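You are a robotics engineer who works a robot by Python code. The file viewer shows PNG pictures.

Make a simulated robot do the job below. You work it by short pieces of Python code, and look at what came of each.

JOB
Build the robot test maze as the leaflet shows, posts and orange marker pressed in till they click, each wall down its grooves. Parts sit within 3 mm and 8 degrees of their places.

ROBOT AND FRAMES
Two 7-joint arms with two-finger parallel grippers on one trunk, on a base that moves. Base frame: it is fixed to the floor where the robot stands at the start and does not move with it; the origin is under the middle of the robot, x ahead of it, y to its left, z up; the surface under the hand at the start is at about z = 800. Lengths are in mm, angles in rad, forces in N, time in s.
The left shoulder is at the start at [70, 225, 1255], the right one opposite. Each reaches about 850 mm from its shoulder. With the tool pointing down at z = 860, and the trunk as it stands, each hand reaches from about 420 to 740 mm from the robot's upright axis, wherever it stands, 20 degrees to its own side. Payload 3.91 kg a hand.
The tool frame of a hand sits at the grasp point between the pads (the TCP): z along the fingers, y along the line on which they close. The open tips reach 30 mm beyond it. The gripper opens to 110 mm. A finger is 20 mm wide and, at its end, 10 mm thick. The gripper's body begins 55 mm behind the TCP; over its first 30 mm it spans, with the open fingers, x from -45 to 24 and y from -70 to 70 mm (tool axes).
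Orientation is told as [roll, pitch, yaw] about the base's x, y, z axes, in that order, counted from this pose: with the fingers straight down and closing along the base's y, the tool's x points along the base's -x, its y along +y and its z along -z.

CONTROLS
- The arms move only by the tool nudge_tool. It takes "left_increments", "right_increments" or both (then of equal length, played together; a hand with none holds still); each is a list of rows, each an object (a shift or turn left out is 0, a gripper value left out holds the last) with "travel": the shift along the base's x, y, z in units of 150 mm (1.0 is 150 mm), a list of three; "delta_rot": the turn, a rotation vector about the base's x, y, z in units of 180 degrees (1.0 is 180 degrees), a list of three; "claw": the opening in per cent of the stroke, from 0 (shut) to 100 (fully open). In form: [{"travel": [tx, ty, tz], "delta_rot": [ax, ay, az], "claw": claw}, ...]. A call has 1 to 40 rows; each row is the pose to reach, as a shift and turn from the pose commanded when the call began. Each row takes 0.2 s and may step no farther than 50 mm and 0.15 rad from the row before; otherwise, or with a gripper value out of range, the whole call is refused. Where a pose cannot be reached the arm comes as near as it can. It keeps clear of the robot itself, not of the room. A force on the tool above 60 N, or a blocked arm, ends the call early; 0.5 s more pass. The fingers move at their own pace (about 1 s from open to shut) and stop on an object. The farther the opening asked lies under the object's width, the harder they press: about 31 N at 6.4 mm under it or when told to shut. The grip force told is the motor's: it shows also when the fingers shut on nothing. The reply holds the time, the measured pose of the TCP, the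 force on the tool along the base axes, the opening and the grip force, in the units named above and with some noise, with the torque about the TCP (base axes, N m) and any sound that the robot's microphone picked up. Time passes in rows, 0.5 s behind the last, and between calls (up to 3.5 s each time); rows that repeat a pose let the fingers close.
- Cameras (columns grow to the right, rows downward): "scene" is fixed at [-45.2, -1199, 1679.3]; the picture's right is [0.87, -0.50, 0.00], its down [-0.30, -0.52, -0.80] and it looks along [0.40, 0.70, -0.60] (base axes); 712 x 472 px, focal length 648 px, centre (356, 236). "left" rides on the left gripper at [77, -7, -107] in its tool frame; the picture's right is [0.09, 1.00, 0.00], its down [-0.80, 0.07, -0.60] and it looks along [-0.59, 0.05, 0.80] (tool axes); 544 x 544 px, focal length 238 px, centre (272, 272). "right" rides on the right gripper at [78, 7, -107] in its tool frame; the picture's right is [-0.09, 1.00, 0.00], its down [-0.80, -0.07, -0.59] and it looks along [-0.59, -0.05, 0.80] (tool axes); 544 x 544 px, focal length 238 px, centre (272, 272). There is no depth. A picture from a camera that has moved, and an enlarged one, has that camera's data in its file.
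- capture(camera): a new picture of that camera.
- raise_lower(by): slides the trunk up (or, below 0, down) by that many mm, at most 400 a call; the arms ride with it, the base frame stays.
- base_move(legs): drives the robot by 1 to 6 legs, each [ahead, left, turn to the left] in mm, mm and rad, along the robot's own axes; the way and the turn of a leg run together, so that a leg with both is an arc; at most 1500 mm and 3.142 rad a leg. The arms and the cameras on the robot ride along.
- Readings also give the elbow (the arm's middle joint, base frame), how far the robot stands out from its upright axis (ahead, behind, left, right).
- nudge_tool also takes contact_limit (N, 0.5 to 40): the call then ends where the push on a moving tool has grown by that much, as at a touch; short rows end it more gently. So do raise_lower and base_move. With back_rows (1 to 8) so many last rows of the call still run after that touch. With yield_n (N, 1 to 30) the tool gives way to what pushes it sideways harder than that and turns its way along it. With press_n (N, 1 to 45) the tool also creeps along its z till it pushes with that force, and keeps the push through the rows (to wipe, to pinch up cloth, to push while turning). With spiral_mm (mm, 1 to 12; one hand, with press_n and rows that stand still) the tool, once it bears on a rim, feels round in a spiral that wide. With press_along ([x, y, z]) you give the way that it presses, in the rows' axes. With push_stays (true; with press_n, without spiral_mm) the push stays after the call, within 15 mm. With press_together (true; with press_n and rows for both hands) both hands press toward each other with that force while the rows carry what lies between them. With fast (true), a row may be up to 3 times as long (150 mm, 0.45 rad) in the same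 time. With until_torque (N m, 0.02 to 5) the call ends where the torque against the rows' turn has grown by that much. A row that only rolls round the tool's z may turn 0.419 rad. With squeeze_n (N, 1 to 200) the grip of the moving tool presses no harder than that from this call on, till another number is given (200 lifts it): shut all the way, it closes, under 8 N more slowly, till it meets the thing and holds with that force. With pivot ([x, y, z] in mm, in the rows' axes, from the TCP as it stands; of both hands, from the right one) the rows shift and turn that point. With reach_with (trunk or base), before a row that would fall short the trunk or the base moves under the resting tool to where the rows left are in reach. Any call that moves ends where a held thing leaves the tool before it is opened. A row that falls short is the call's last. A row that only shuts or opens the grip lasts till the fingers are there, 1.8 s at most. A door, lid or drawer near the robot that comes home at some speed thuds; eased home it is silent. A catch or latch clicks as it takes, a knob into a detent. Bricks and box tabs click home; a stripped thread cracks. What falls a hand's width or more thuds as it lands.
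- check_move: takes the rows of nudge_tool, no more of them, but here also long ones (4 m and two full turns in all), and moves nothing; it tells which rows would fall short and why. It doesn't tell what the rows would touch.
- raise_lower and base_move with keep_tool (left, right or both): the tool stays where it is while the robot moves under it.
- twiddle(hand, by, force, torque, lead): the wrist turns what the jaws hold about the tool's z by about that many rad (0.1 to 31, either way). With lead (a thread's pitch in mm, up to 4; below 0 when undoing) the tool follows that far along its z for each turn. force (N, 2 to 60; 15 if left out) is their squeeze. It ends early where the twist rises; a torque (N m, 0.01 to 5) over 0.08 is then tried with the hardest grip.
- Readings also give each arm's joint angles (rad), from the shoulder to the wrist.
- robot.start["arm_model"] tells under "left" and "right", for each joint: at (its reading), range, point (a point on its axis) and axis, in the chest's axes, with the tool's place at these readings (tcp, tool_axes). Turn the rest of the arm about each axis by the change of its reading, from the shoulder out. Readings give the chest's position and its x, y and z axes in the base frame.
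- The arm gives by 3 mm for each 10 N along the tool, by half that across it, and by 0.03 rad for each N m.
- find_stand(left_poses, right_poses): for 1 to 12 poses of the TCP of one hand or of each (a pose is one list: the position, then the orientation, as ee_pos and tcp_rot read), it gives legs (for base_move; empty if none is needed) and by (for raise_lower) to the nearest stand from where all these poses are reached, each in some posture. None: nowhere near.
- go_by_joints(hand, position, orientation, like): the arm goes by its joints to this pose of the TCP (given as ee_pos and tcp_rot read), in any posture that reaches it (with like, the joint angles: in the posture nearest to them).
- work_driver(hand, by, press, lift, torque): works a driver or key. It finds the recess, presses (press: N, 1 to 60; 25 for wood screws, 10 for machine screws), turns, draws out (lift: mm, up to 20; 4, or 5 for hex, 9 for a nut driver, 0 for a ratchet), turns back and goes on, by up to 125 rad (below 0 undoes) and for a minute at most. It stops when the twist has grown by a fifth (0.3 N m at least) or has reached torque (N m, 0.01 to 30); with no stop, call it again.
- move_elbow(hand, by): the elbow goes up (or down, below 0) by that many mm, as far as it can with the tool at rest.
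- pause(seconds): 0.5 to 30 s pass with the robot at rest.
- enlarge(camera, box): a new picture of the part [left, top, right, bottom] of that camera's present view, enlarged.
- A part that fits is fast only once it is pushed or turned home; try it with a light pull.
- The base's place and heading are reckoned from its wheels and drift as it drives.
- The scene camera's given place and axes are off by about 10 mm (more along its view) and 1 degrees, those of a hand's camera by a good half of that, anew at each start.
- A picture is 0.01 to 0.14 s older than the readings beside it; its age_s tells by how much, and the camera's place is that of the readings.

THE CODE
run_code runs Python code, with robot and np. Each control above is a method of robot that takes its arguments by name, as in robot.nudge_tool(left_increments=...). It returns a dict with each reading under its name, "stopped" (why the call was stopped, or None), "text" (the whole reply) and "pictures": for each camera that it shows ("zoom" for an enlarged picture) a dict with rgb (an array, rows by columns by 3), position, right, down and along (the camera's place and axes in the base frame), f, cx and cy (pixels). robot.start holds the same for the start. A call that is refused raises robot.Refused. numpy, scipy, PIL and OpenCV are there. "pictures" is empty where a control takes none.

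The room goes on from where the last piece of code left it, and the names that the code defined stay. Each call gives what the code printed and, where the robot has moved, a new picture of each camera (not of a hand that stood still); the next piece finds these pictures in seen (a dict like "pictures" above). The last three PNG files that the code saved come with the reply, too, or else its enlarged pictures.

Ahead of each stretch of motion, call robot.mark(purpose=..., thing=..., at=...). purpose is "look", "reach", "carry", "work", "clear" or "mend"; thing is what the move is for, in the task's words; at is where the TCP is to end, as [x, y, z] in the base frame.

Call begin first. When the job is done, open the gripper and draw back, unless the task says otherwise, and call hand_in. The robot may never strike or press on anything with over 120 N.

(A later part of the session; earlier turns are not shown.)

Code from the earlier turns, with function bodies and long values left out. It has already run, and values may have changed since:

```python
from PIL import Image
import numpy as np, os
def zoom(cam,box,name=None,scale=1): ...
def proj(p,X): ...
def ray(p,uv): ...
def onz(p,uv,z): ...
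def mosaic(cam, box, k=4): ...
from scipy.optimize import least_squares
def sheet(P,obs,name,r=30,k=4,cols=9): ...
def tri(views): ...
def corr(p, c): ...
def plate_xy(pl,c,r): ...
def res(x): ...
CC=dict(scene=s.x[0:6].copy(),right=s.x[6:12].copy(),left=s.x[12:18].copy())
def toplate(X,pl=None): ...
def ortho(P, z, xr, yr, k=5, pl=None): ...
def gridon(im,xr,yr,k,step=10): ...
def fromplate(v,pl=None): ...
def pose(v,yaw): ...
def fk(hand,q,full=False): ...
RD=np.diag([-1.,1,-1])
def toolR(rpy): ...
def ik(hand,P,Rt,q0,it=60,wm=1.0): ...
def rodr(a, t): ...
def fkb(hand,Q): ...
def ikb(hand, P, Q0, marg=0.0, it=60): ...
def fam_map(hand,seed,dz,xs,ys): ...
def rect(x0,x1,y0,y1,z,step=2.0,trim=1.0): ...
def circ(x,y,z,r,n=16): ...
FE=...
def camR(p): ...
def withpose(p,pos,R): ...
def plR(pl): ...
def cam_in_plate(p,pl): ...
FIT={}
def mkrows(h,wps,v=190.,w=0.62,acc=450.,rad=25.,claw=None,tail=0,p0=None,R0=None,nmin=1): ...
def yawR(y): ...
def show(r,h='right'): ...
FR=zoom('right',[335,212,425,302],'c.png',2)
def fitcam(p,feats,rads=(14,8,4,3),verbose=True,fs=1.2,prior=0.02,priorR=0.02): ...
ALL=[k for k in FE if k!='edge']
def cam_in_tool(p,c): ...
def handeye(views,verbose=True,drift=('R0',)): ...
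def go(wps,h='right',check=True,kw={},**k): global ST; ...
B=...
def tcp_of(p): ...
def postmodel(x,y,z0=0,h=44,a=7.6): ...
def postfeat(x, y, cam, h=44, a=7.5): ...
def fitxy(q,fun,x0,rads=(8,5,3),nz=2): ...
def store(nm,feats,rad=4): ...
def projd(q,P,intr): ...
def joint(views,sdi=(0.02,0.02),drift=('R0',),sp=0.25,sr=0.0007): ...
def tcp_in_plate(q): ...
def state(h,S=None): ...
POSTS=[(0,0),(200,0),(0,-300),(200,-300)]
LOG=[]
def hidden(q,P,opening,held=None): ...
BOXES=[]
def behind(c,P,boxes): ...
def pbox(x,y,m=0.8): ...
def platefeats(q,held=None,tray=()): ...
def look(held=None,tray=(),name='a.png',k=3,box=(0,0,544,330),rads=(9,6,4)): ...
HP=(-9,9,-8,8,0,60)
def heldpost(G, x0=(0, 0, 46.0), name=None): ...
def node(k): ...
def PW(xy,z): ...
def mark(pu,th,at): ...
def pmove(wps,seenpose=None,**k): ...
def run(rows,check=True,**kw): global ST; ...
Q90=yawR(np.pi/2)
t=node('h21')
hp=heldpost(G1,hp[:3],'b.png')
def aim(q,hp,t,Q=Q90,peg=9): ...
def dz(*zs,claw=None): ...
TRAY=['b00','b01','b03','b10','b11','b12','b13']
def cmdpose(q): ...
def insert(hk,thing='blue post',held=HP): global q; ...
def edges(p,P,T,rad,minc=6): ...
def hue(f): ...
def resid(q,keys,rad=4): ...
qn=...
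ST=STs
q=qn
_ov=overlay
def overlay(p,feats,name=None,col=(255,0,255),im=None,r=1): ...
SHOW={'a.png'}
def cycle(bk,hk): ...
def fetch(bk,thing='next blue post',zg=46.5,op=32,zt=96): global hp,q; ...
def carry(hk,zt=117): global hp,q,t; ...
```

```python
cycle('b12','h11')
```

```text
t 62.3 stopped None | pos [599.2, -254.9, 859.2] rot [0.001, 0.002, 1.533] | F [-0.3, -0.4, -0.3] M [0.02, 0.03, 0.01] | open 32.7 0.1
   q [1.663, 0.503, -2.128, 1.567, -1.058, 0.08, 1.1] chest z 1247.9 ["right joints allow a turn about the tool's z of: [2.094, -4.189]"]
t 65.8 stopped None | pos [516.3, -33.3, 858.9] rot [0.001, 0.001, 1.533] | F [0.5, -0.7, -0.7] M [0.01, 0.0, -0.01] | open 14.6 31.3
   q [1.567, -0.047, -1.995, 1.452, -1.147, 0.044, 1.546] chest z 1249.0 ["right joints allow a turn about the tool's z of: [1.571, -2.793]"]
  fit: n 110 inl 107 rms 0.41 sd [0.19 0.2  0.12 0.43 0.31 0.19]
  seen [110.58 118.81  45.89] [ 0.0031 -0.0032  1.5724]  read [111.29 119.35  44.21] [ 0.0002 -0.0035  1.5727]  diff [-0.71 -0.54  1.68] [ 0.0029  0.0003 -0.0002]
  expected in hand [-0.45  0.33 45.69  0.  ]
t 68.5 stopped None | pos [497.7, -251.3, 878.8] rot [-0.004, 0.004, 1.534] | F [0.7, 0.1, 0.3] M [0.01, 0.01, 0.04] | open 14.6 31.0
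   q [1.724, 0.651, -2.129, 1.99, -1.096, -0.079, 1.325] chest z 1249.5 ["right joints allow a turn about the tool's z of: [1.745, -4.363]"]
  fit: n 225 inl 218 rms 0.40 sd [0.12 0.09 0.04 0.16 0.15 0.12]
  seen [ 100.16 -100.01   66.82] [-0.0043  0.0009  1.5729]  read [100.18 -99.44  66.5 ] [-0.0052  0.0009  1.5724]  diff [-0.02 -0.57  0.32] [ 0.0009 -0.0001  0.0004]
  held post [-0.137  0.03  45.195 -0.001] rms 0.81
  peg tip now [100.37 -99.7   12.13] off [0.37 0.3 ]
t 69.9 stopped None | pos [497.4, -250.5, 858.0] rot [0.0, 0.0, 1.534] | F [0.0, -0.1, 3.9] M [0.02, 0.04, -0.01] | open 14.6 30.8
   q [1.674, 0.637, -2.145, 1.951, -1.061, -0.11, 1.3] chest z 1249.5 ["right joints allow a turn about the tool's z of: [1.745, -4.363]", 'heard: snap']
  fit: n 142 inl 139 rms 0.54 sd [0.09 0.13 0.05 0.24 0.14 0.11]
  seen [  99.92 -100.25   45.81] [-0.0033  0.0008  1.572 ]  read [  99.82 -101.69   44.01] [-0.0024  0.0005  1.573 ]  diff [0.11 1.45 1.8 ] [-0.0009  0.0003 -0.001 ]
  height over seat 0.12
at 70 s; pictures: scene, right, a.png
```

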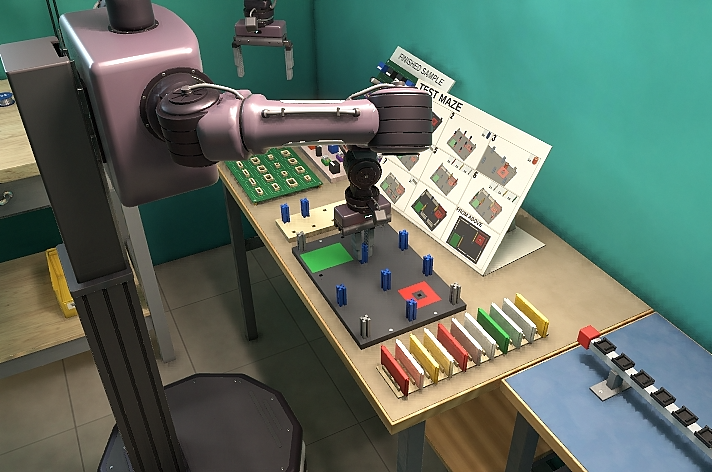

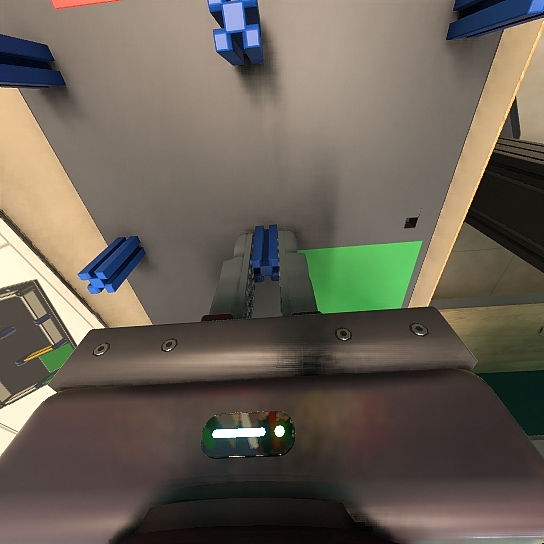

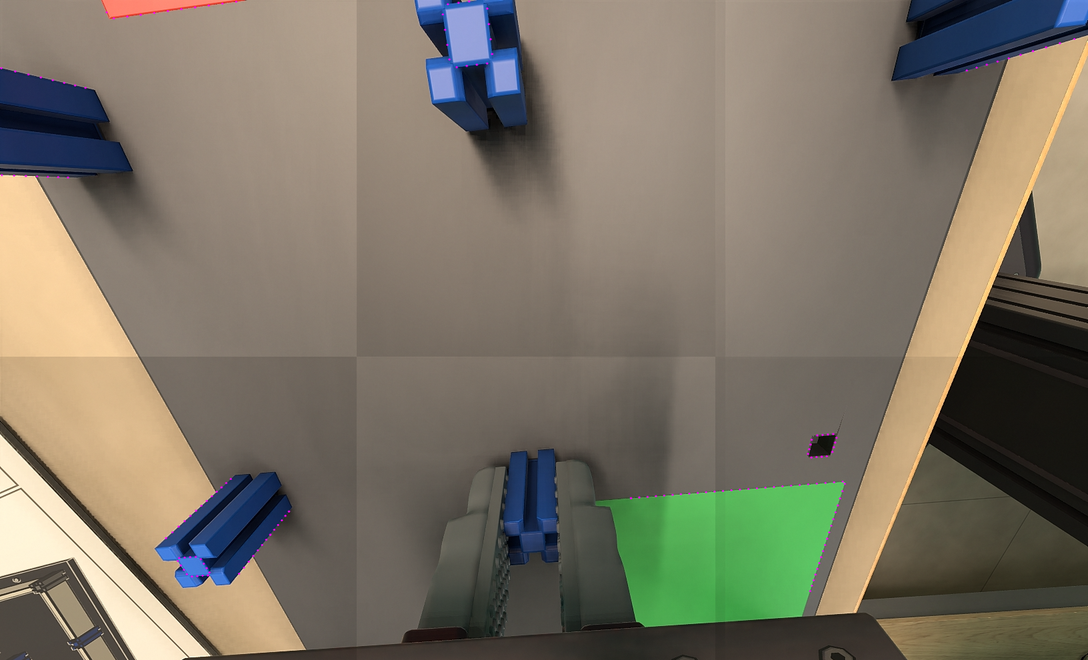

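```python
cycle('b10','h10')
```

```text
t 71.2 stopped None | pos [497.4, -250.5, 857.8] rot [0.0, 0.002, 1.534] | F [0.4, -0.4, 0.3] M [0.0, 0.0, 0.01] | open 32.5 0.0
   q [1.672, 0.635, -2.143, 1.95, -1.061, -0.11, 1.3] chest z 1249.5 ["right joints allow a turn about the tool's z of: [1.745, -4.363]"]
t 74.5 stopped None | pos [415.7, -30.6, 858.8] rot [0.009, 0.005, 1.532] | F [0.4, 0.2, 0.1] M [0.01, 0.01, -0.01] | open 14.6 30.9
   q [1.557, -0.059, -1.976, 1.749, -1.175, -0.079, 1.833] chest z 1246.6 ["right joints allow a turn about the tool's z of: [1.222, -2.793]"]
  fit: n 76 inl 68 rms 0.62 sd [0.42 0.56 0.25 1.03 0.73 0.55]
  seen [  9.8  117.07  46.16] [ 0.01   -0.0002  1.5739]  read [ 10.21 117.8   44.34] [0.0091 0.0017 1.5699]  diff [-0.41 -0.73  1.82] [ 0.001  -0.002   0.0039]
  expected in hand [-2.42 -0.47 45.96  0.  ]
t 77.0 stopped None | pos [396.2, -248.1, 879.8] rot [-0.002, 0.005, 1.534] | F [-0.3, 0.8, -0.8] M [-0.01, 0.0, 0.01] | open 14.6 30.8
   q [1.719, 0.693, -2.169, 2.309, -1.114, -0.246, 1.562] chest z 1247.2 ["right joints allow a turn about the tool's z of: [1.396, -4.712]"]
  fit: n 162 inl 156 rms 0.29 sd [0.19 0.19 0.08 0.22 0.28 0.25]
  seen [  -0.7  -100.55   68.14] [-0.002   0.0023  1.5727]  read [  -0.49 -100.59   67.2 ] [0.0001 0.0018 1.5719]  diff [-0.21  0.04  0.94] [-0.0022  0.0006  0.0007]
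  held post [-2.02   0.147 45.228 -0.005] rms 0.96
  peg tip now [ -0.74 -98.33  13.17] off [-0.74  1.67]
t 78.7 stopped None | pos [397.5, -249.0, 857.7] rot [-0.005, 0.003, 1.53] | F [0.0, 0.3, 7.0] M [-0.07, 0.0, 0.06] | open 14.6 31.2
   q [1.66, 0.684, -2.197, 2.26, -1.072, -0.3, 1.518] chest z 1247.4 ["right joints allow a turn about the tool's z of: [1.571, -4.538]", 'heard: snap']
  fit: n 108 inl 106 rms 0.27 sd [0.21 0.26 0.12 0.4  0.39 0.41]
  seen [  -0.13 -101.91   45.53] [-0.0045  0.0003  1.5675]  read [   0.62 -101.18   45.17] [-0.0034 -0.0001  1.5694]  diff [-0.74 -0.73  0.36] [-0.0011  0.0005 -0.0019]
  height over seat -0.43
at 79 s; pictures: scene, right, a.png
```

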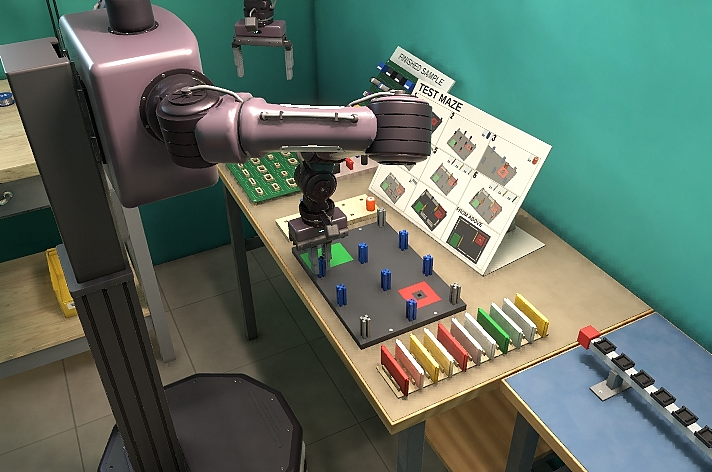

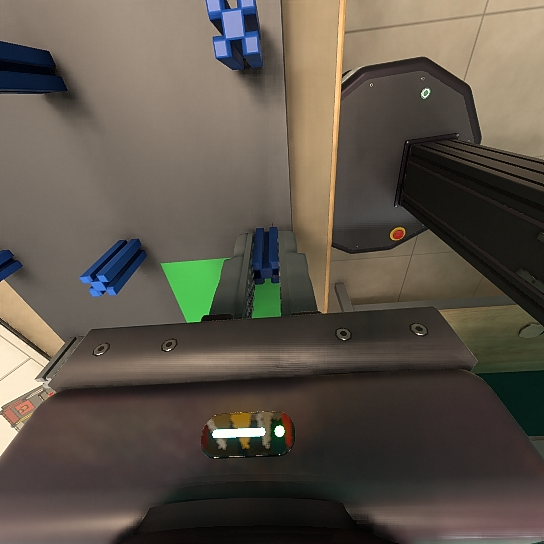

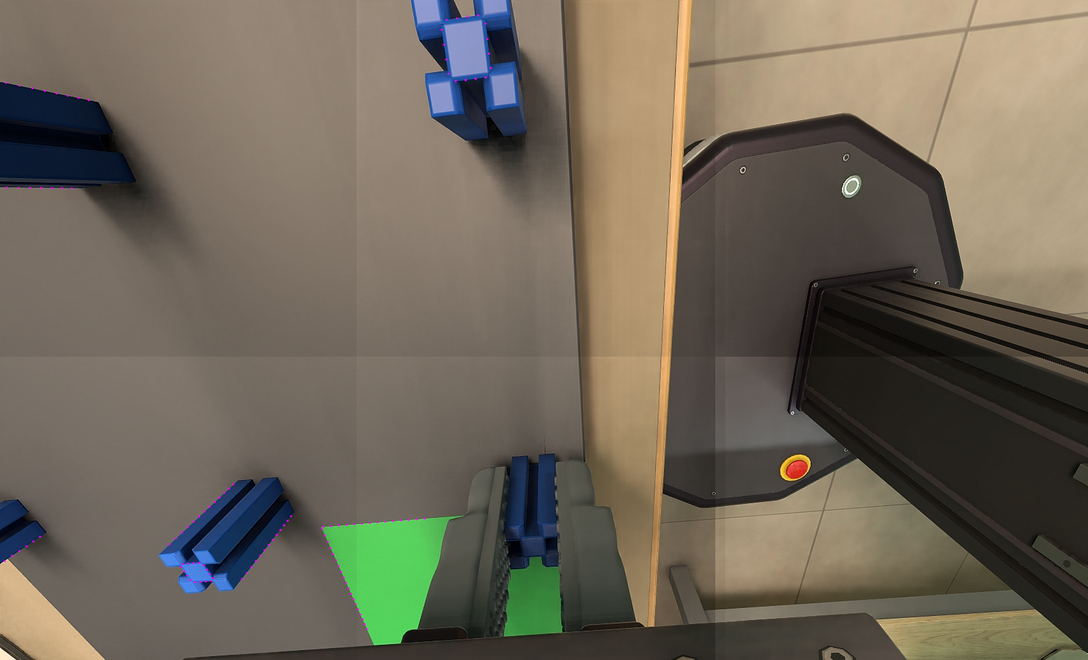

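```python
B['b11']=(60,120.2)   # allows for the hand ending about 1 mm short on this side
fetch('b11');assert 13.5<ST['right_opening']<15.6
carry('h01',zt=84);assert ST['stopped'] is None and 13.5<ST['right_opening']<15.6
insert('h01')
```

```text
t 80.3 stopped None | pos [398.0, -249.5, 857.8] rot [0.0, 0.004, 1.531] | F [0.1, 0.6, -0.5] M [-0.02, -0.04, 0.02] | open 32.6 0.0
   q [1.662, 0.686, -2.196, 2.26, -1.073, -0.297, 1.52] chest z 1245.4 ["right joints allow a turn about the tool's z of: [1.571, -4.538]"]
t 83.5 stopped None | pos [466.8, -31.7, 858.9] rot [-0.001, 0.001, 1.529] | F [0.2, -0.4, 0.1] M [0.01, -0.03, 0.0] | open 14.4 31.3
   q [1.573, -0.045, -1.993, 1.614, -1.148, -0.019, 1.696] chest z 1250.2 ["right joints allow a turn about the tool's z of: [1.396, -2.793]"]
  fit: n 37 inl 35 rms 0.47 sd [0.69 0.66 0.67 1.58 0.92 1.  ]
  seen [ 60.66 118.36  45.63] [0.0005 0.0018 1.5694]  read [ 61.18 118.95  44.77] [ 0.0004 -0.0004  1.5683]  diff [-0.51 -0.59  0.87] [0.0002 0.0022 0.0011]
  expected in hand [-1.92  0.64 45.43  0.  ]
t 85.5 stopped None | pos [502.1, -150.5, 880.9] rot [-0.001, 0.001, 1.529] | F [0.5, 0.0, 0.0] M [-0.02, -0.01, 0.03] | open 14.4 31.0
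   q [1.684, 0.333, -2.047, 1.845, -1.121, -0.014, 1.524] chest z 1247.1 ["right joints allow a turn about the tool's z of: [1.571, -4.712]"]
  fit: n 287 inl 282 rms 0.33 sd [0.1  0.1  0.05 0.18 0.13 0.09]
  seen [100.34  -0.21  67.48] [-0.0002 -0.0012  1.5692]  read [100.49  -0.6   65.82] [0.0003 0.0001 1.5672]  diff [-0.15  0.39  1.66] [-0.0005 -0.0013  0.002 ]
  held post [-0.266  0.206 44.91  -0.005] rms 0.58
  peg tip now [100.15   0.35  13.06] off [0.15 0.35]
t 87.2 stopped None | pos [502.7, -152.4, 858.7] rot [-0.001, 0.001, 1.531] | F [-1.0, -0.3, 8.1] M [-0.05, 0.03, 0.01] | open 14.4 30.5
   q [1.635, 0.318, -2.072, 1.803, -1.089, -0.049, 1.497] chest z 1248.3 ["right joints allow a turn about the tool's z of: [1.571, -4.712]", 'heard: snap']
  fit: n 255 inl 254 rms 0.34 sd [0.08 0.12 0.04 0.23 0.13 0.09]
  seen [99.99 -0.51 45.69] [-0.0022 -0.0003  1.5702]  read [100.07  -0.39  44.82] [0.     0.0001 1.5703]  diff [-0.08 -0.12  0.86] [-0.0022 -0.0004 -0.0001]
  height over seat 0.26
at 87 s; pictures: scene, right, a.png
```

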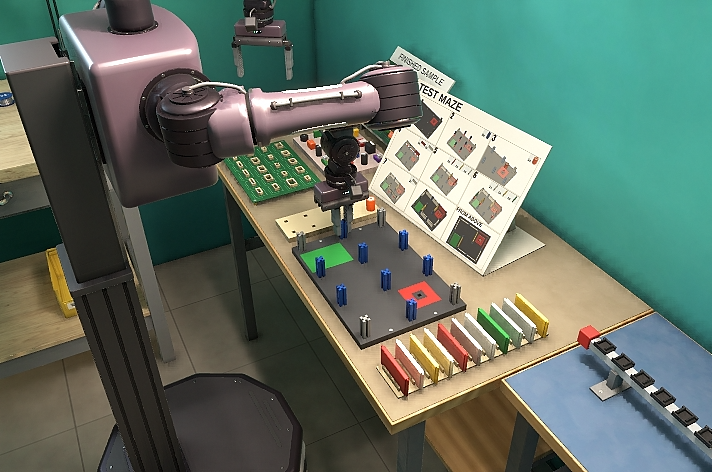

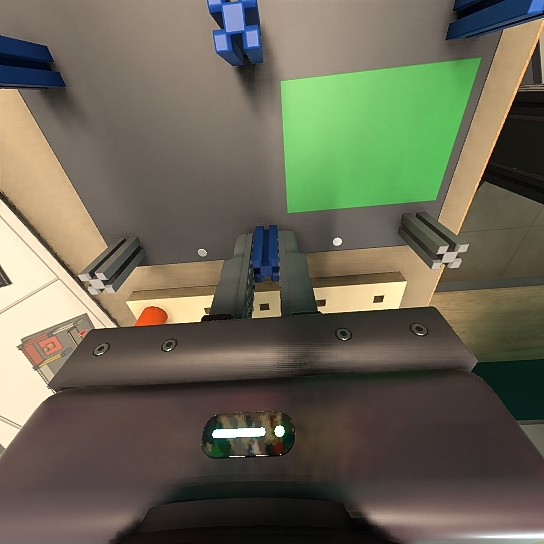

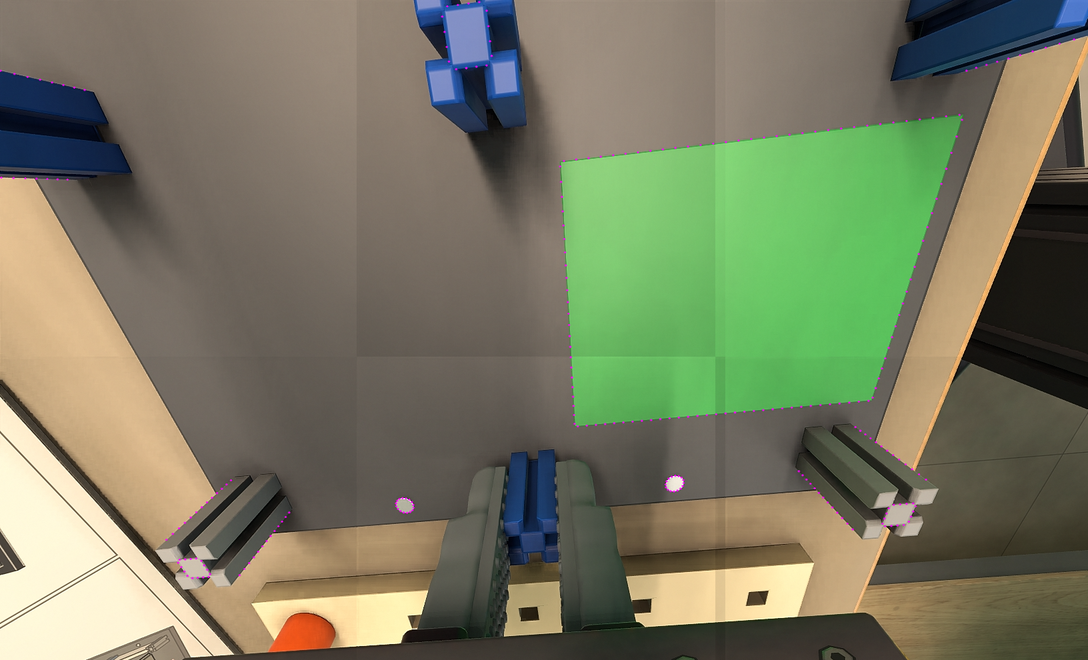

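```python
Ssc=corr(robot.start['pictures']['scene'],CC['scene'])
BR=onz(Ssc,np.array([483.,276.]),800);BL=onz(Ssc,np.array([368.5,190.5]),800)
e=(BL-BR)/np.linalg.norm(BL-BR)
def onplane(p,uv,X,n):
    d=ray(p,np.array(uv,float));return p['position']+d*((X-p['position'])@n)/(d@n)
TR=onplane(Ssc,(551*0+365+ (551-0)/2.25 -58.2, 75+160/2.25),BR,e)
TR=onplane(Ssc,(551.8,146.),BR,e)
print(toplate(BR).round(0),toplate(BL).round(0),toplate(TR).round(0))
nL=np.cross(e,TR-BR);nL/=np.linalg.norm(nL);nL*=np.sign(nL[2])
def leafclear(v): return (fromplate(v)-BR)@nL
for nm,v in (('marker grip, body corner',(280,116,92)),('marker finger',(245,81,7)),('last wall body',(370,-365,90)),('last wall finger',(330,-400,10)),('cam yaw180 wall',(260,0,125)),('far wall body',(270,-5,95))):
    print(nm,round(float(leafclear(v)),0),'along',round(float((fromplate(v)-BR)@e)))
```

```text
[ 312. -249.  -13.] [257. 166. -13.] [ 459. -229.  250.]
marker grip, body corner 37.0 along 366
marker finger 30.0 along 336
last wall body 14.0 along -123
last wall finger 13.0 along -152
cam yaw180 wall 84.0 along 253
far wall body 61.0 along 247
at 87 s; pictures: none, as the robot has not moved
```

```python
SHOW={'c.png'}
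B['mk']=(210.2,71.4)
fetch('mk',thing='orange marker',zg=37.5,op=38)
G=zoom('right',[213,185,323,295],'b.png',1.5)
```

```text
t 88.8 stopped None | pos [502.5, -152.1, 859.2] rot [-0.001, 0.003, 1.529] | F [0.9, 0.4, 0.3] M [-0.01, 0.02, 0.0] | open 37.7 0.1
   q [1.637, 0.318, -2.07, 1.805, -1.093, -0.047, 1.501] chest z 1247.4 ["right joints allow a turn about the tool's z of: [1.571, -4.712]"]
t 91.6 stopped None | pos [614.1, -85.8, 850.4] rot [0.001, 0.0, 1.529] | F [-0.8, -0.8, 0.1] M [-0.01, 0.03, 0.0] | open 20.6 30.8
   q [1.573, -0.005, -2.073, 1.171, -1.101, 0.188, 1.262] chest z 1247.7 ["right joints allow a turn about the tool's z of: [1.92, -4.538]"]
  fit: n 55 inl 54 rms 0.33 sd [0.34 0.32 0.47 0.42 0.89 0.49]
  seen [210.71  70.16  36.96] [ 0.0012 -0.0014  1.5696]  read [209.98  69.69  36.21] [0.003  0.0001 1.5685]  diff [0.73 0.47 0.75] [-0.0018 -0.0015  0.0011]
  expected in hand [-1.19  0.47 36.76  0.  ]
at 92 s; pictures: scene, right, c.png, b.png
```

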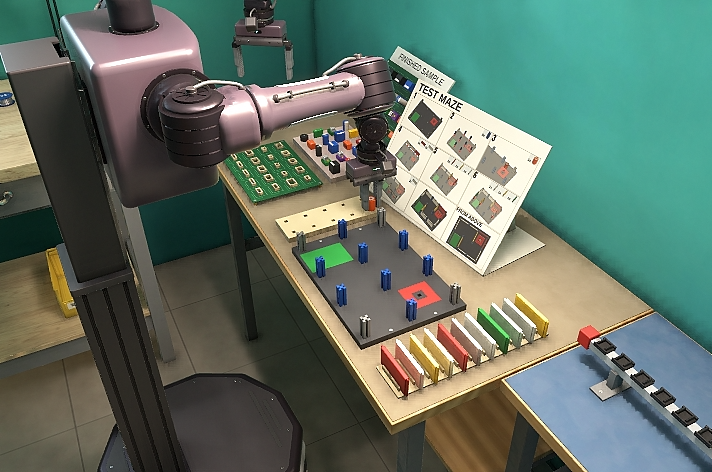

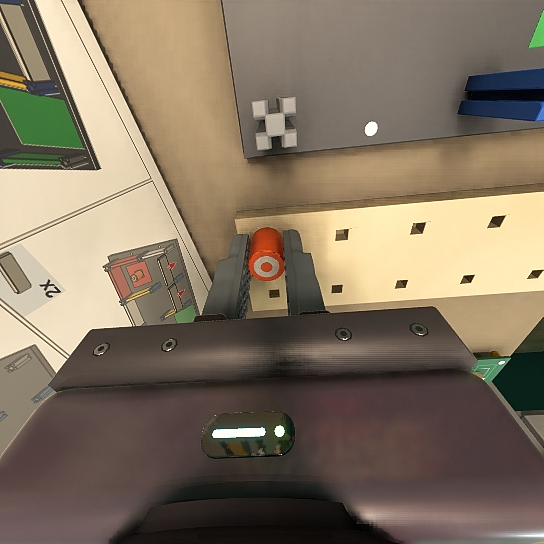

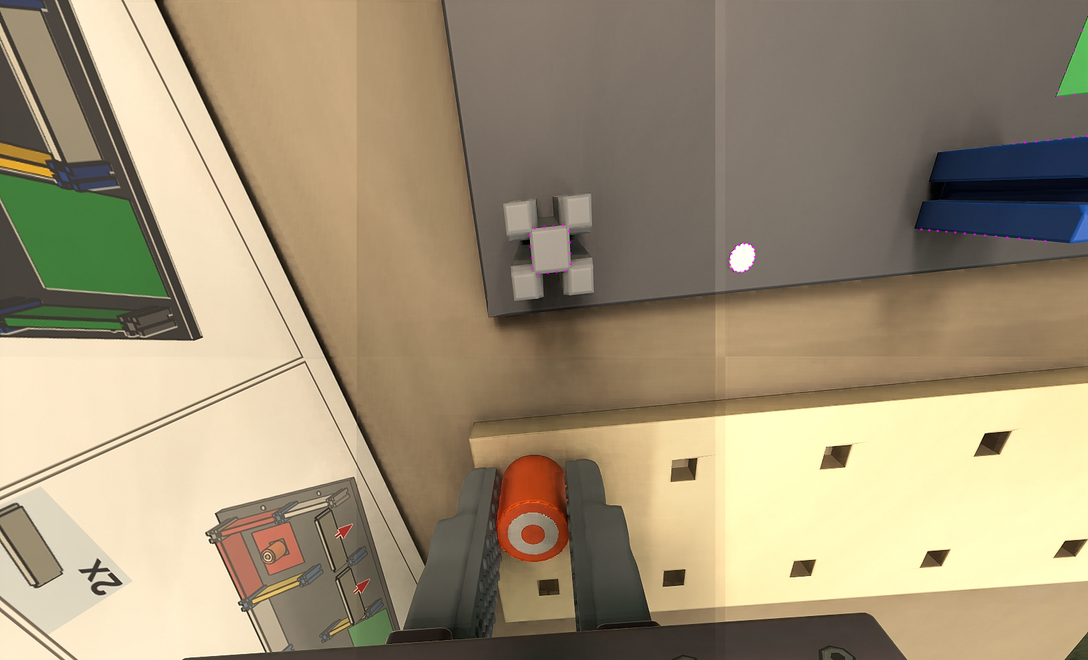

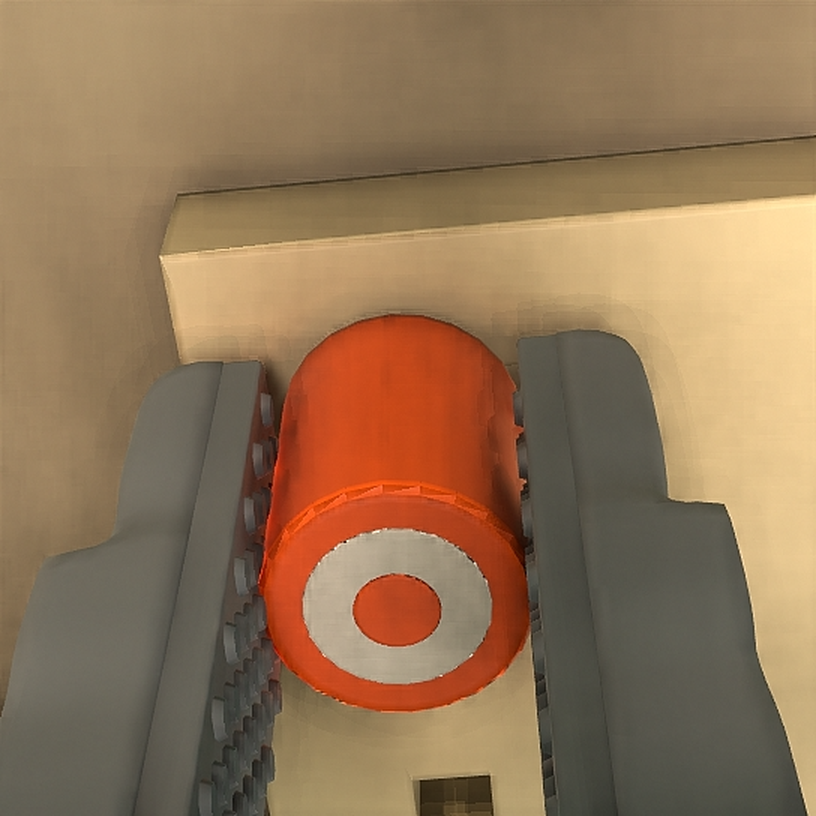

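```python
HM=(-13,11,-12,12,0,50)
def heldmarker(z):
    G=zoom('right',[213,185,323,295]);m=cam_in_tool(G,CC['right'])
    def fun(x):
        a=circ(x[0],x[1],z-30.3,7.5,32);b=circ(x[0],x[1],z-30.3,3.5,16);return np.r_[a[0],b[0]],np.r_[a[1],b[1]]
    x,n,N=fitxy(m,fun,hp[:2],rads=(10,6,4));overlay(m,[fun(x)],'b.png')
    P,T=circ(x[0],x[1],z,10.5,48);k=P[:,0]>x[0]+8;e,nn,ok=edges(m,P[k],T[k]*2,6)
    print('  marker top in hand',x.round(2),n,N,'foot residual px',((e-proj(m,P[k]))*nn).sum(1).round(1))
    return np.r_[x,z,0]
SHOW={'a.png','b.png'}
hp=heldmarker(hp[2])
t=node('hm');sp=cmdpose(q);seat=np.r_[t,0]-Q90.as_matrix()@RD@hp[:3]
mark('carry','orange marker to the red square',fromplate(seat));seat[1]+=1.2
run(pmove([(sp[0][0],sp[0][1],108),((seat[0],seat[1],108),Q90),tuple(seat+[0,0,22])],sp,rad=[15,25]))
q=look(HM);hp=heldmarker(hp[2]);aim(q,hp,t)
```

```text
marker top in hand [-0.96 -0.12] 50 48 foot residual px [-0.5 -0.4 -0.8 -0.5 -0.7 -0.8 -0.5 -0.8 -0.2 -0.5 -0.2]
t 94.9 stopped None | pos [541.1, -404.7, 872.1] rot [0.003, -0.003, 1.531] | F [0.0, -0.4, -0.7] M [-0.05, -0.01, 0.0] | open 20.6 31.1
   q [1.721, 1.009, -2.147, 1.805, -1.115, -0.023, 0.806] chest z 1249.6 ["right joints allow a turn about the tool's z of: [2.269, -3.84]"]
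  fit: n 220 inl 210 rms 0.44 sd [0.18 0.14 0.09 0.29 0.28 0.17]
  seen [ 150.31 -250.5    59.37] [ 0.0022 -0.003   1.5701]  read [ 148.63 -251.99   58.88] [ 0.003  -0.0008  1.5709]  diff [1.68 1.49 0.49] [-0.0008 -0.0022 -0.0008]
  marker top in hand [-0.97 -0.12] 50 48 foot residual px [-2.3 -1.6 -2.2 -1.9 -2.4 -1.7 -1.7 -1.9 -1.6 -1.9 -1.3]
  peg tip now [ 150.34 -249.39   13.61] off [0.34 0.61]
at 95 s; pictures: scene, right, a.png, b.png
```

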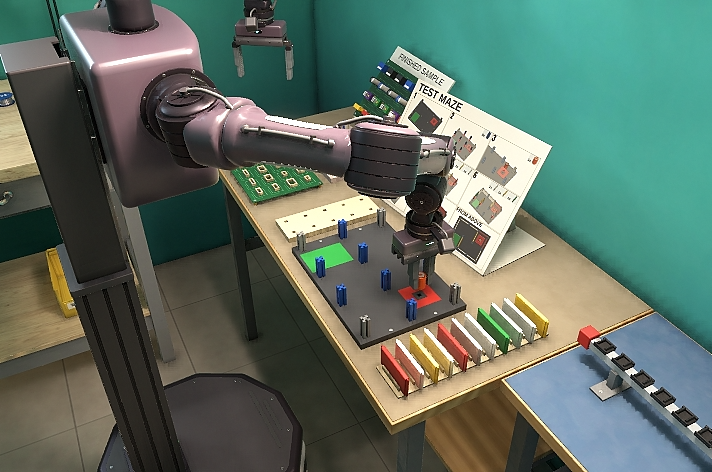

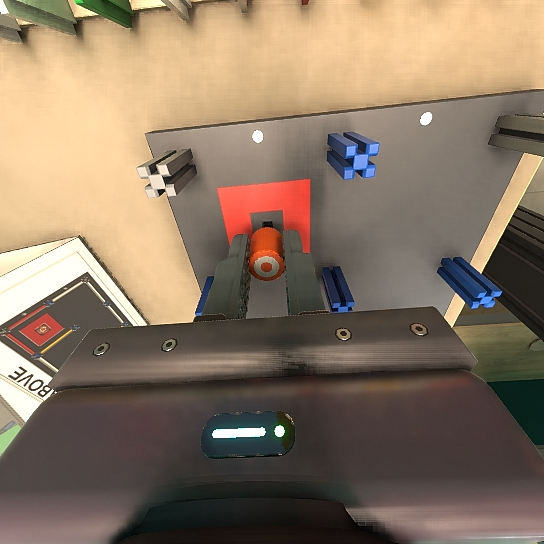

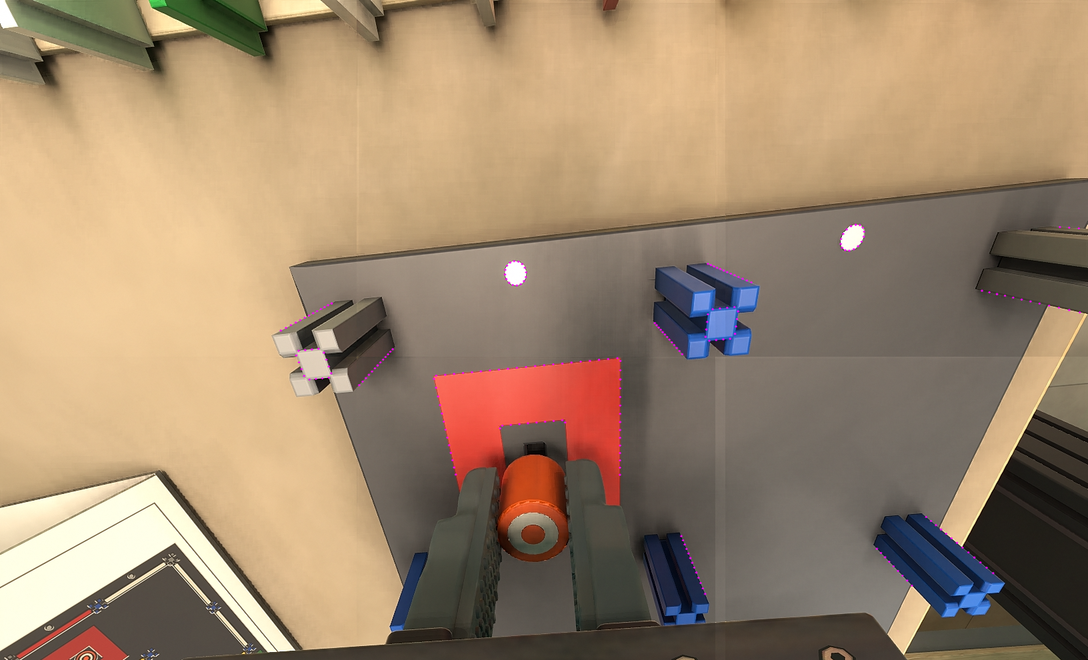

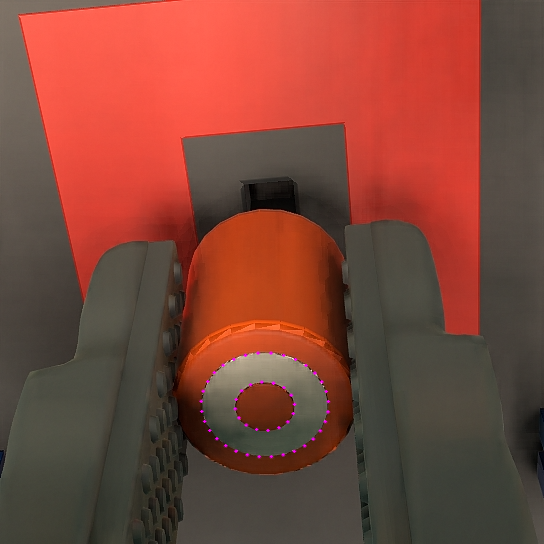

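```python
SHOW={'a.png'};insert('hm',thing='orange marker',held=HM)
```

```text
peg tip now [ 150.34 -249.39   13.61] off [0.34 0.61]
t 96.5 stopped None | pos [540.7, -404.0, 848.1] rot [0.002, -0.002, 1.529] | F [0.6, -1.3, 6.2] M [-0.05, -0.01, -0.02] | open 20.6 31.1
   q [1.665, 0.988, -2.155, 1.765, -1.063, -0.045, 0.791] chest z 1247.3 ["right joints allow a turn about the tool's z of: [2.269, -3.84]", 'heard: snap']
  fit: n 175 inl 165 rms 0.46 sd [0.14 0.12 0.07 0.29 0.25 0.15]
  seen [ 149.92 -250.91   36.87] [-0.001  -0.003   1.5694]  read [ 149.57 -250.91   35.51] [-0.0007  0.0003  1.5684]  diff [ 0.35 -0.    1.35] [-0.0003 -0.0033  0.001 ]
  height over seat 0.11
at 97 s; pictures: scene, right, a.png
```

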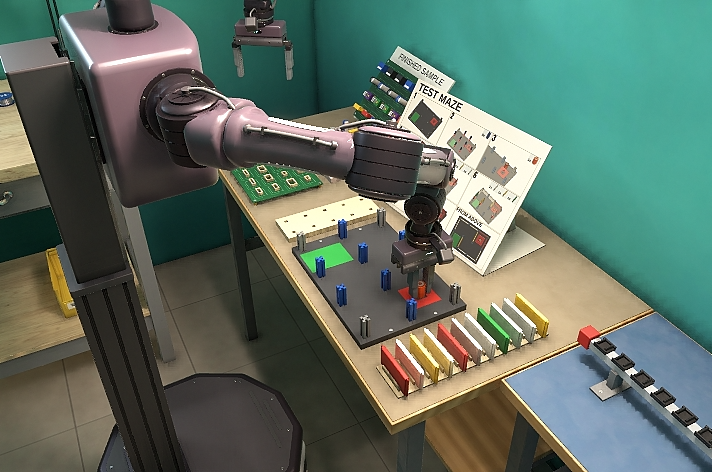

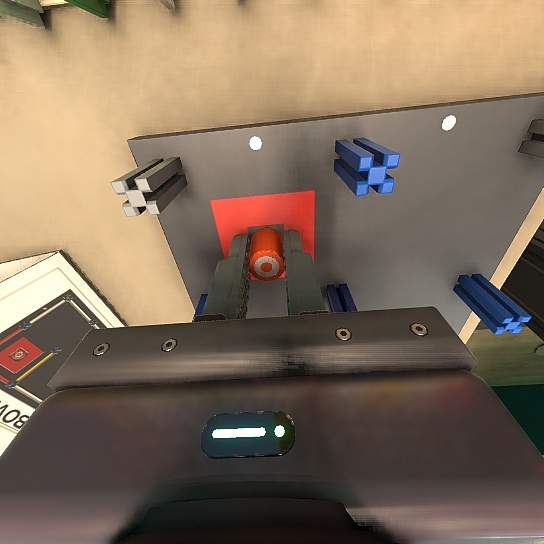

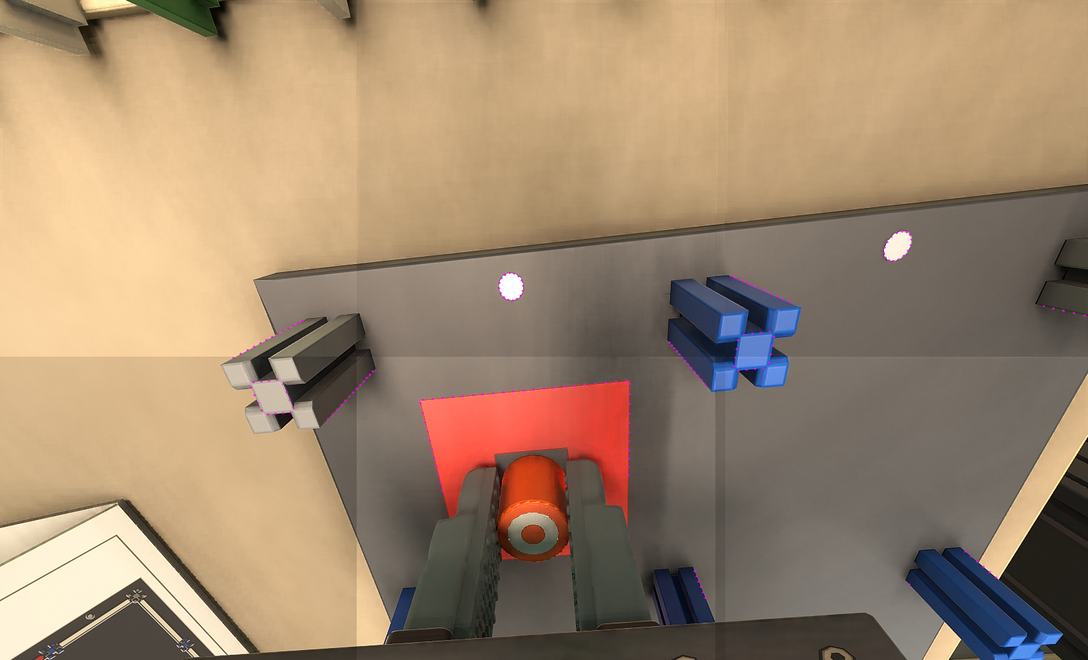

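```python
BOXES.append((139,161,-261,-239,0,31))
idx=[i for i,(M,qq,S_) in enumerate(LOG) if abs(tcp_in_plate(qq)[0][1]+299)<5];print(idx)
Va,Vb=LOG[idx[0]][1],LOG[idx[1]][1]
for nm in ('R0','R1','L0','L1'):
    FIT[nm]=fitcam(FIT[nm],[FE[k] for k in ALL]+[postfeat(x_,y_,FIT[nm]) for x_,y_ in POSTS[:4]],rads=(5,4))
def walltop(x,y,z,yaw=0,L=83.,Tk=8.,Lt=92.,Wt=3.):
    # outline of a wall's top; the wall lies along y at yaw 0
    P=[];T=[]
    for s in (-1,1):
        for v in np.linspace(-L/2+2,L/2-2,14): P.append([s*Tk/2,v,0]);T.append([0,1,0])
        for u in (-0.8,0,0.8): P.append([u,s*Lt/2,0]);T.append([1,0,0])
        for s2 in (-1,1):
            for u in (2.4,3.1): P.append([s2*u,s*L/2,0]);T.append([1,0,0])
            for v in (L/2+1.5,L/2+3): P.append([s2*Wt/2,s*v,0]);T.append([0,1,0])
    R=yawR(yaw);return R.apply(np.array(P,float))+[x,y,z],R.apply(np.array(T,float))
xr=(-20,320);yr=(-470,-350)
ims=[]
for P_ in (FIT['R1'],FIT['R0'],Va):
    ims.append(gridon(ortho(P_,32,xr,yr,4,pl=np.zeros(4)),xr,yr,4))
Image.fromarray(np.hstack(ims)).save('a.png')
Image.fromarray(Vb['rgb'][:520,:]).save('b.png')
Z=zoom('scene',[375,335,445,400],'c.png',1.6)
```

```text
[9, 10]
  fit: n 571 inl 556 rms 0.49 sd [0.3  0.36 0.21 0.21 0.18 0.09]
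  fit: n 512 inl 492 rms 0.63 sd [0.2  0.29 0.22 0.18 0.13 0.09]
  fit: n 557 inl 550 rms 0.50 sd [0.17 0.3  0.22 0.19 0.13 0.07]
  fit: n 570 inl 561 rms 0.51 sd [0.24 0.26 0.17 0.18 0.15 0.1 ]
at 97 s; pictures: a.png, b.png, c.png
```

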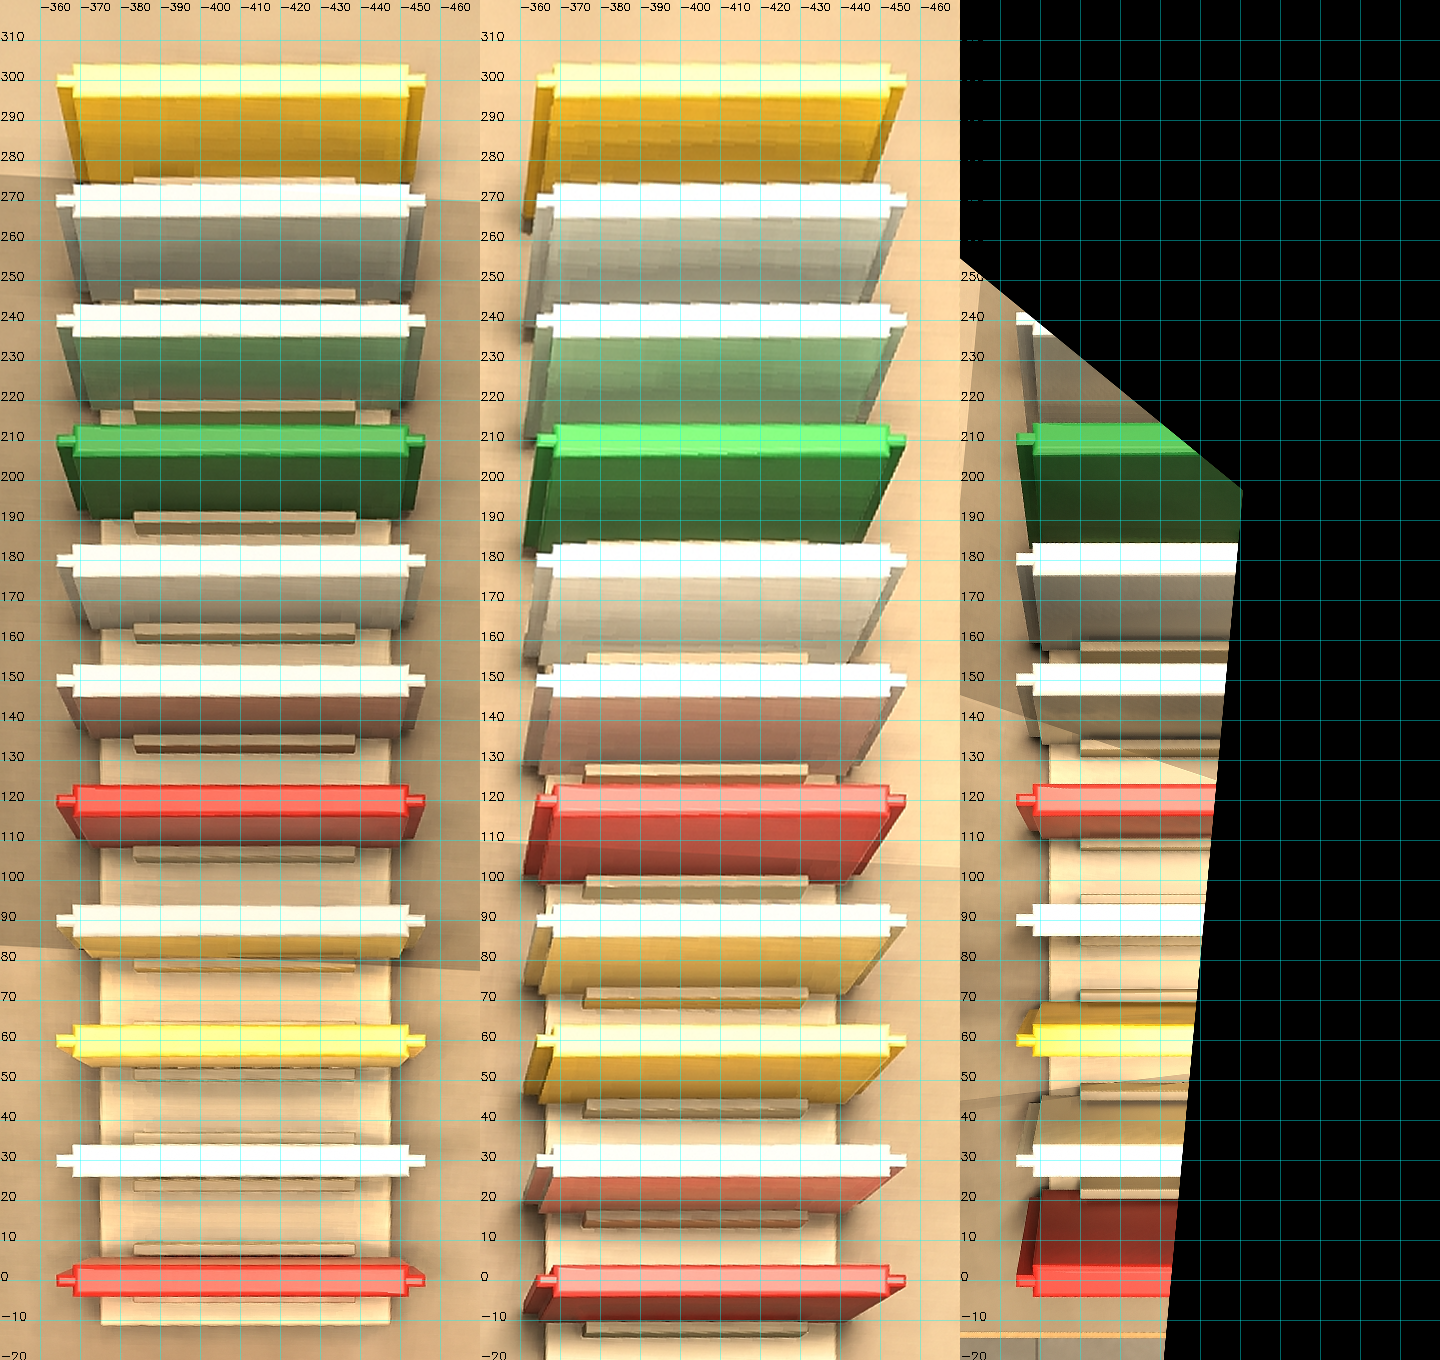

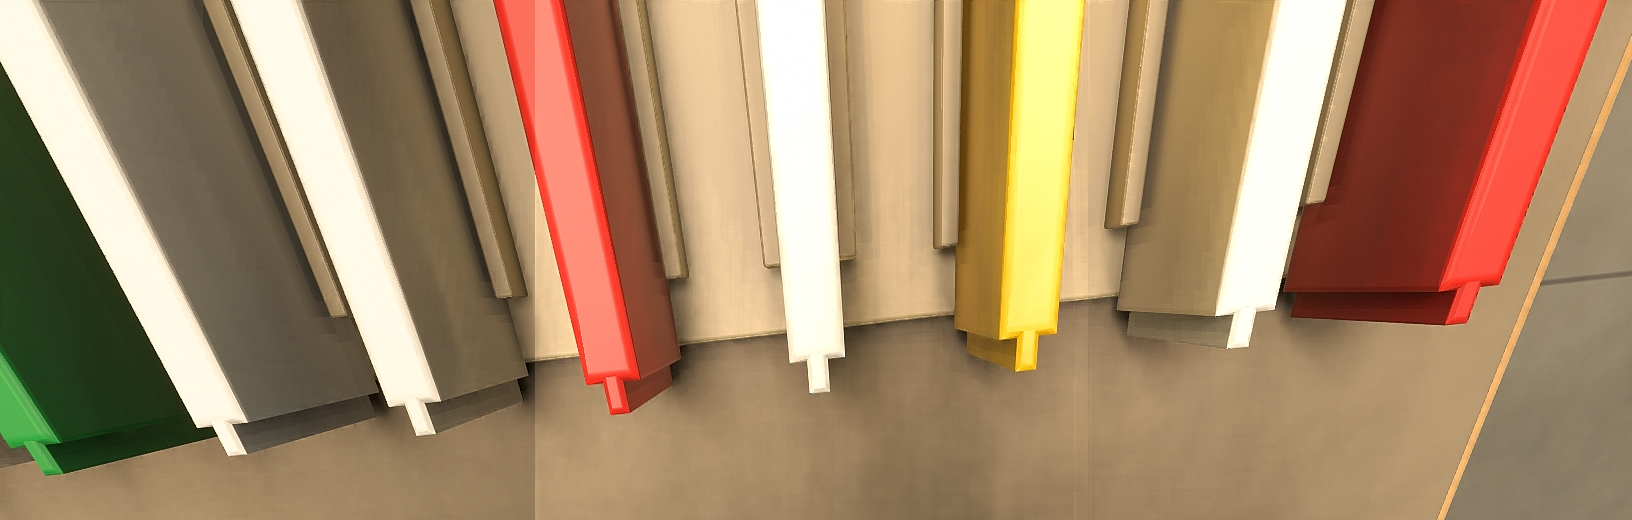

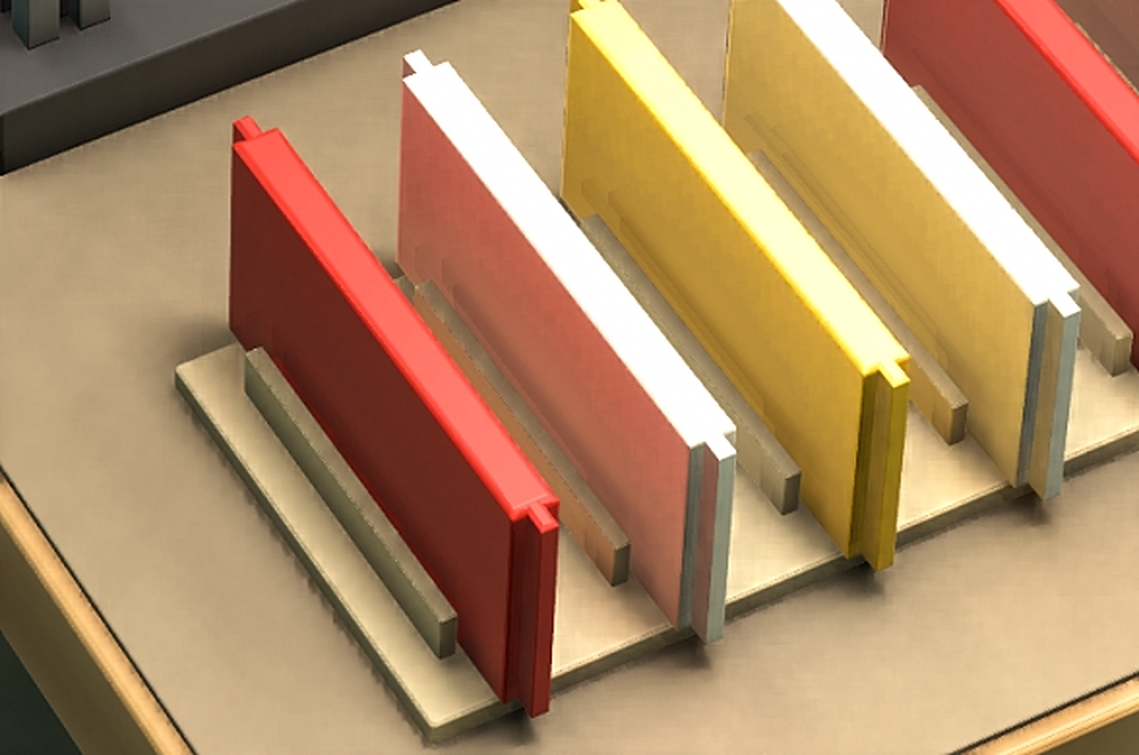

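```python
print('wall foot',onplane(Vb,(1119,310),np.array([34.,0,0]),np.array([1.,0,0])).round(1),onplane(Vb,(1130,335),np.array([31.5,0,0]),np.array([1.,0,0])).round(1),onplane(Vb,(527,376),np.array([146.,0,0]),np.array([1.,0,0])).round(1),onplane(Vb,(1285,293),np.array([4.,0,0]),np.array([1.,0,0])).round(1))
m=cam_in_tool(FR,CC['right'])
for uv in ((430,160),(520,262),(600,392),(690,410),(745,412),(860,540),(940,670)):
    print(uv,[onplane(m,np.array(uv)/2,np.array([x_,0,0.]),np.array([1.,0,0])).round(1) for x_ in (10,8)])
# wall places from all views
views=[FIT['R1'],FIT['R0'],Va,Vb]
def fitwall(i,dims=(83.8,8.,92.2,3.)):
    x=np.array([30.*i,-410.2,32,0])
    for rad in (5,4):
        E=[edges(v,*walltop(*x,*dims),rad) for v in views]
        s=least_squares(lambda x_:np.concatenate([((proj(v,walltop(*x_,*dims)[0])-e)*n).sum(1)[ok] for v,(e,n,ok) in zip(views,E)]+[[(x_[2]-32)/0.5]]),x,loss='cauchy',x_scale=[1,1,1,.02]);x=s.x
    return x
RACK={i:fitwall(i) for i in range(11)}
for i in RACK: print(i,RACK[i].round(3))
```

```text
wall foot [  34.  -368.1   -6.9] [  31.5 -364.    -6.5] [ 146.  -368.    -7.1] [   4.  -367.9   -7.3]
(430, 160) [array([10. , 64.7, 26.8]), array([ 8. , 66.3, 30.7])]
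(520, 262) [array([10. , 65.1, 15.6]), array([ 8. , 66.7, 19.2])]
(600, 392) [array([10. , 64.2,  3.4]), array([ 8. , 65.8,  6.6])]
(690, 410) [array([10. , 67.2,  1.3]), array([ 8. , 68.9,  4.5])]
(745, 412) [array([10. , 69.4,  0.8]), array([ 8. , 71.1,  4. ])]
(860, 540) [array([10. , 69.6, -9.5]), array([ 8. , 71.4, -6.6])]
(940, 670) [array([ 10. ,  68.5, -18.4]), array([  8. ,  70.3, -15.8])]
0 [   0.062 -409.973   32.48    -0.   ]
1 [  30.084 -409.972   32.345    0.001]
2 [  60.071 -409.977   32.506    0.001]
3 [  90.037 -409.962   32.38     0.   ]
4 [ 120.127 -409.929   32.251    0.001]
5 [ 149.995 -409.954   32.402   -0.   ]
6 [ 180.046 -409.936   32.334    0.   ]
7 [ 210.132 -409.952   32.362    0.003]
8 [ 239.974 -409.958   32.37     0.   ]
9 [ 269.99  -409.988   32.38     0.   ]
10 [ 300.101 -410.022   32.241    0.001]
at 97 s; pictures: none, as the robot has not moved
```

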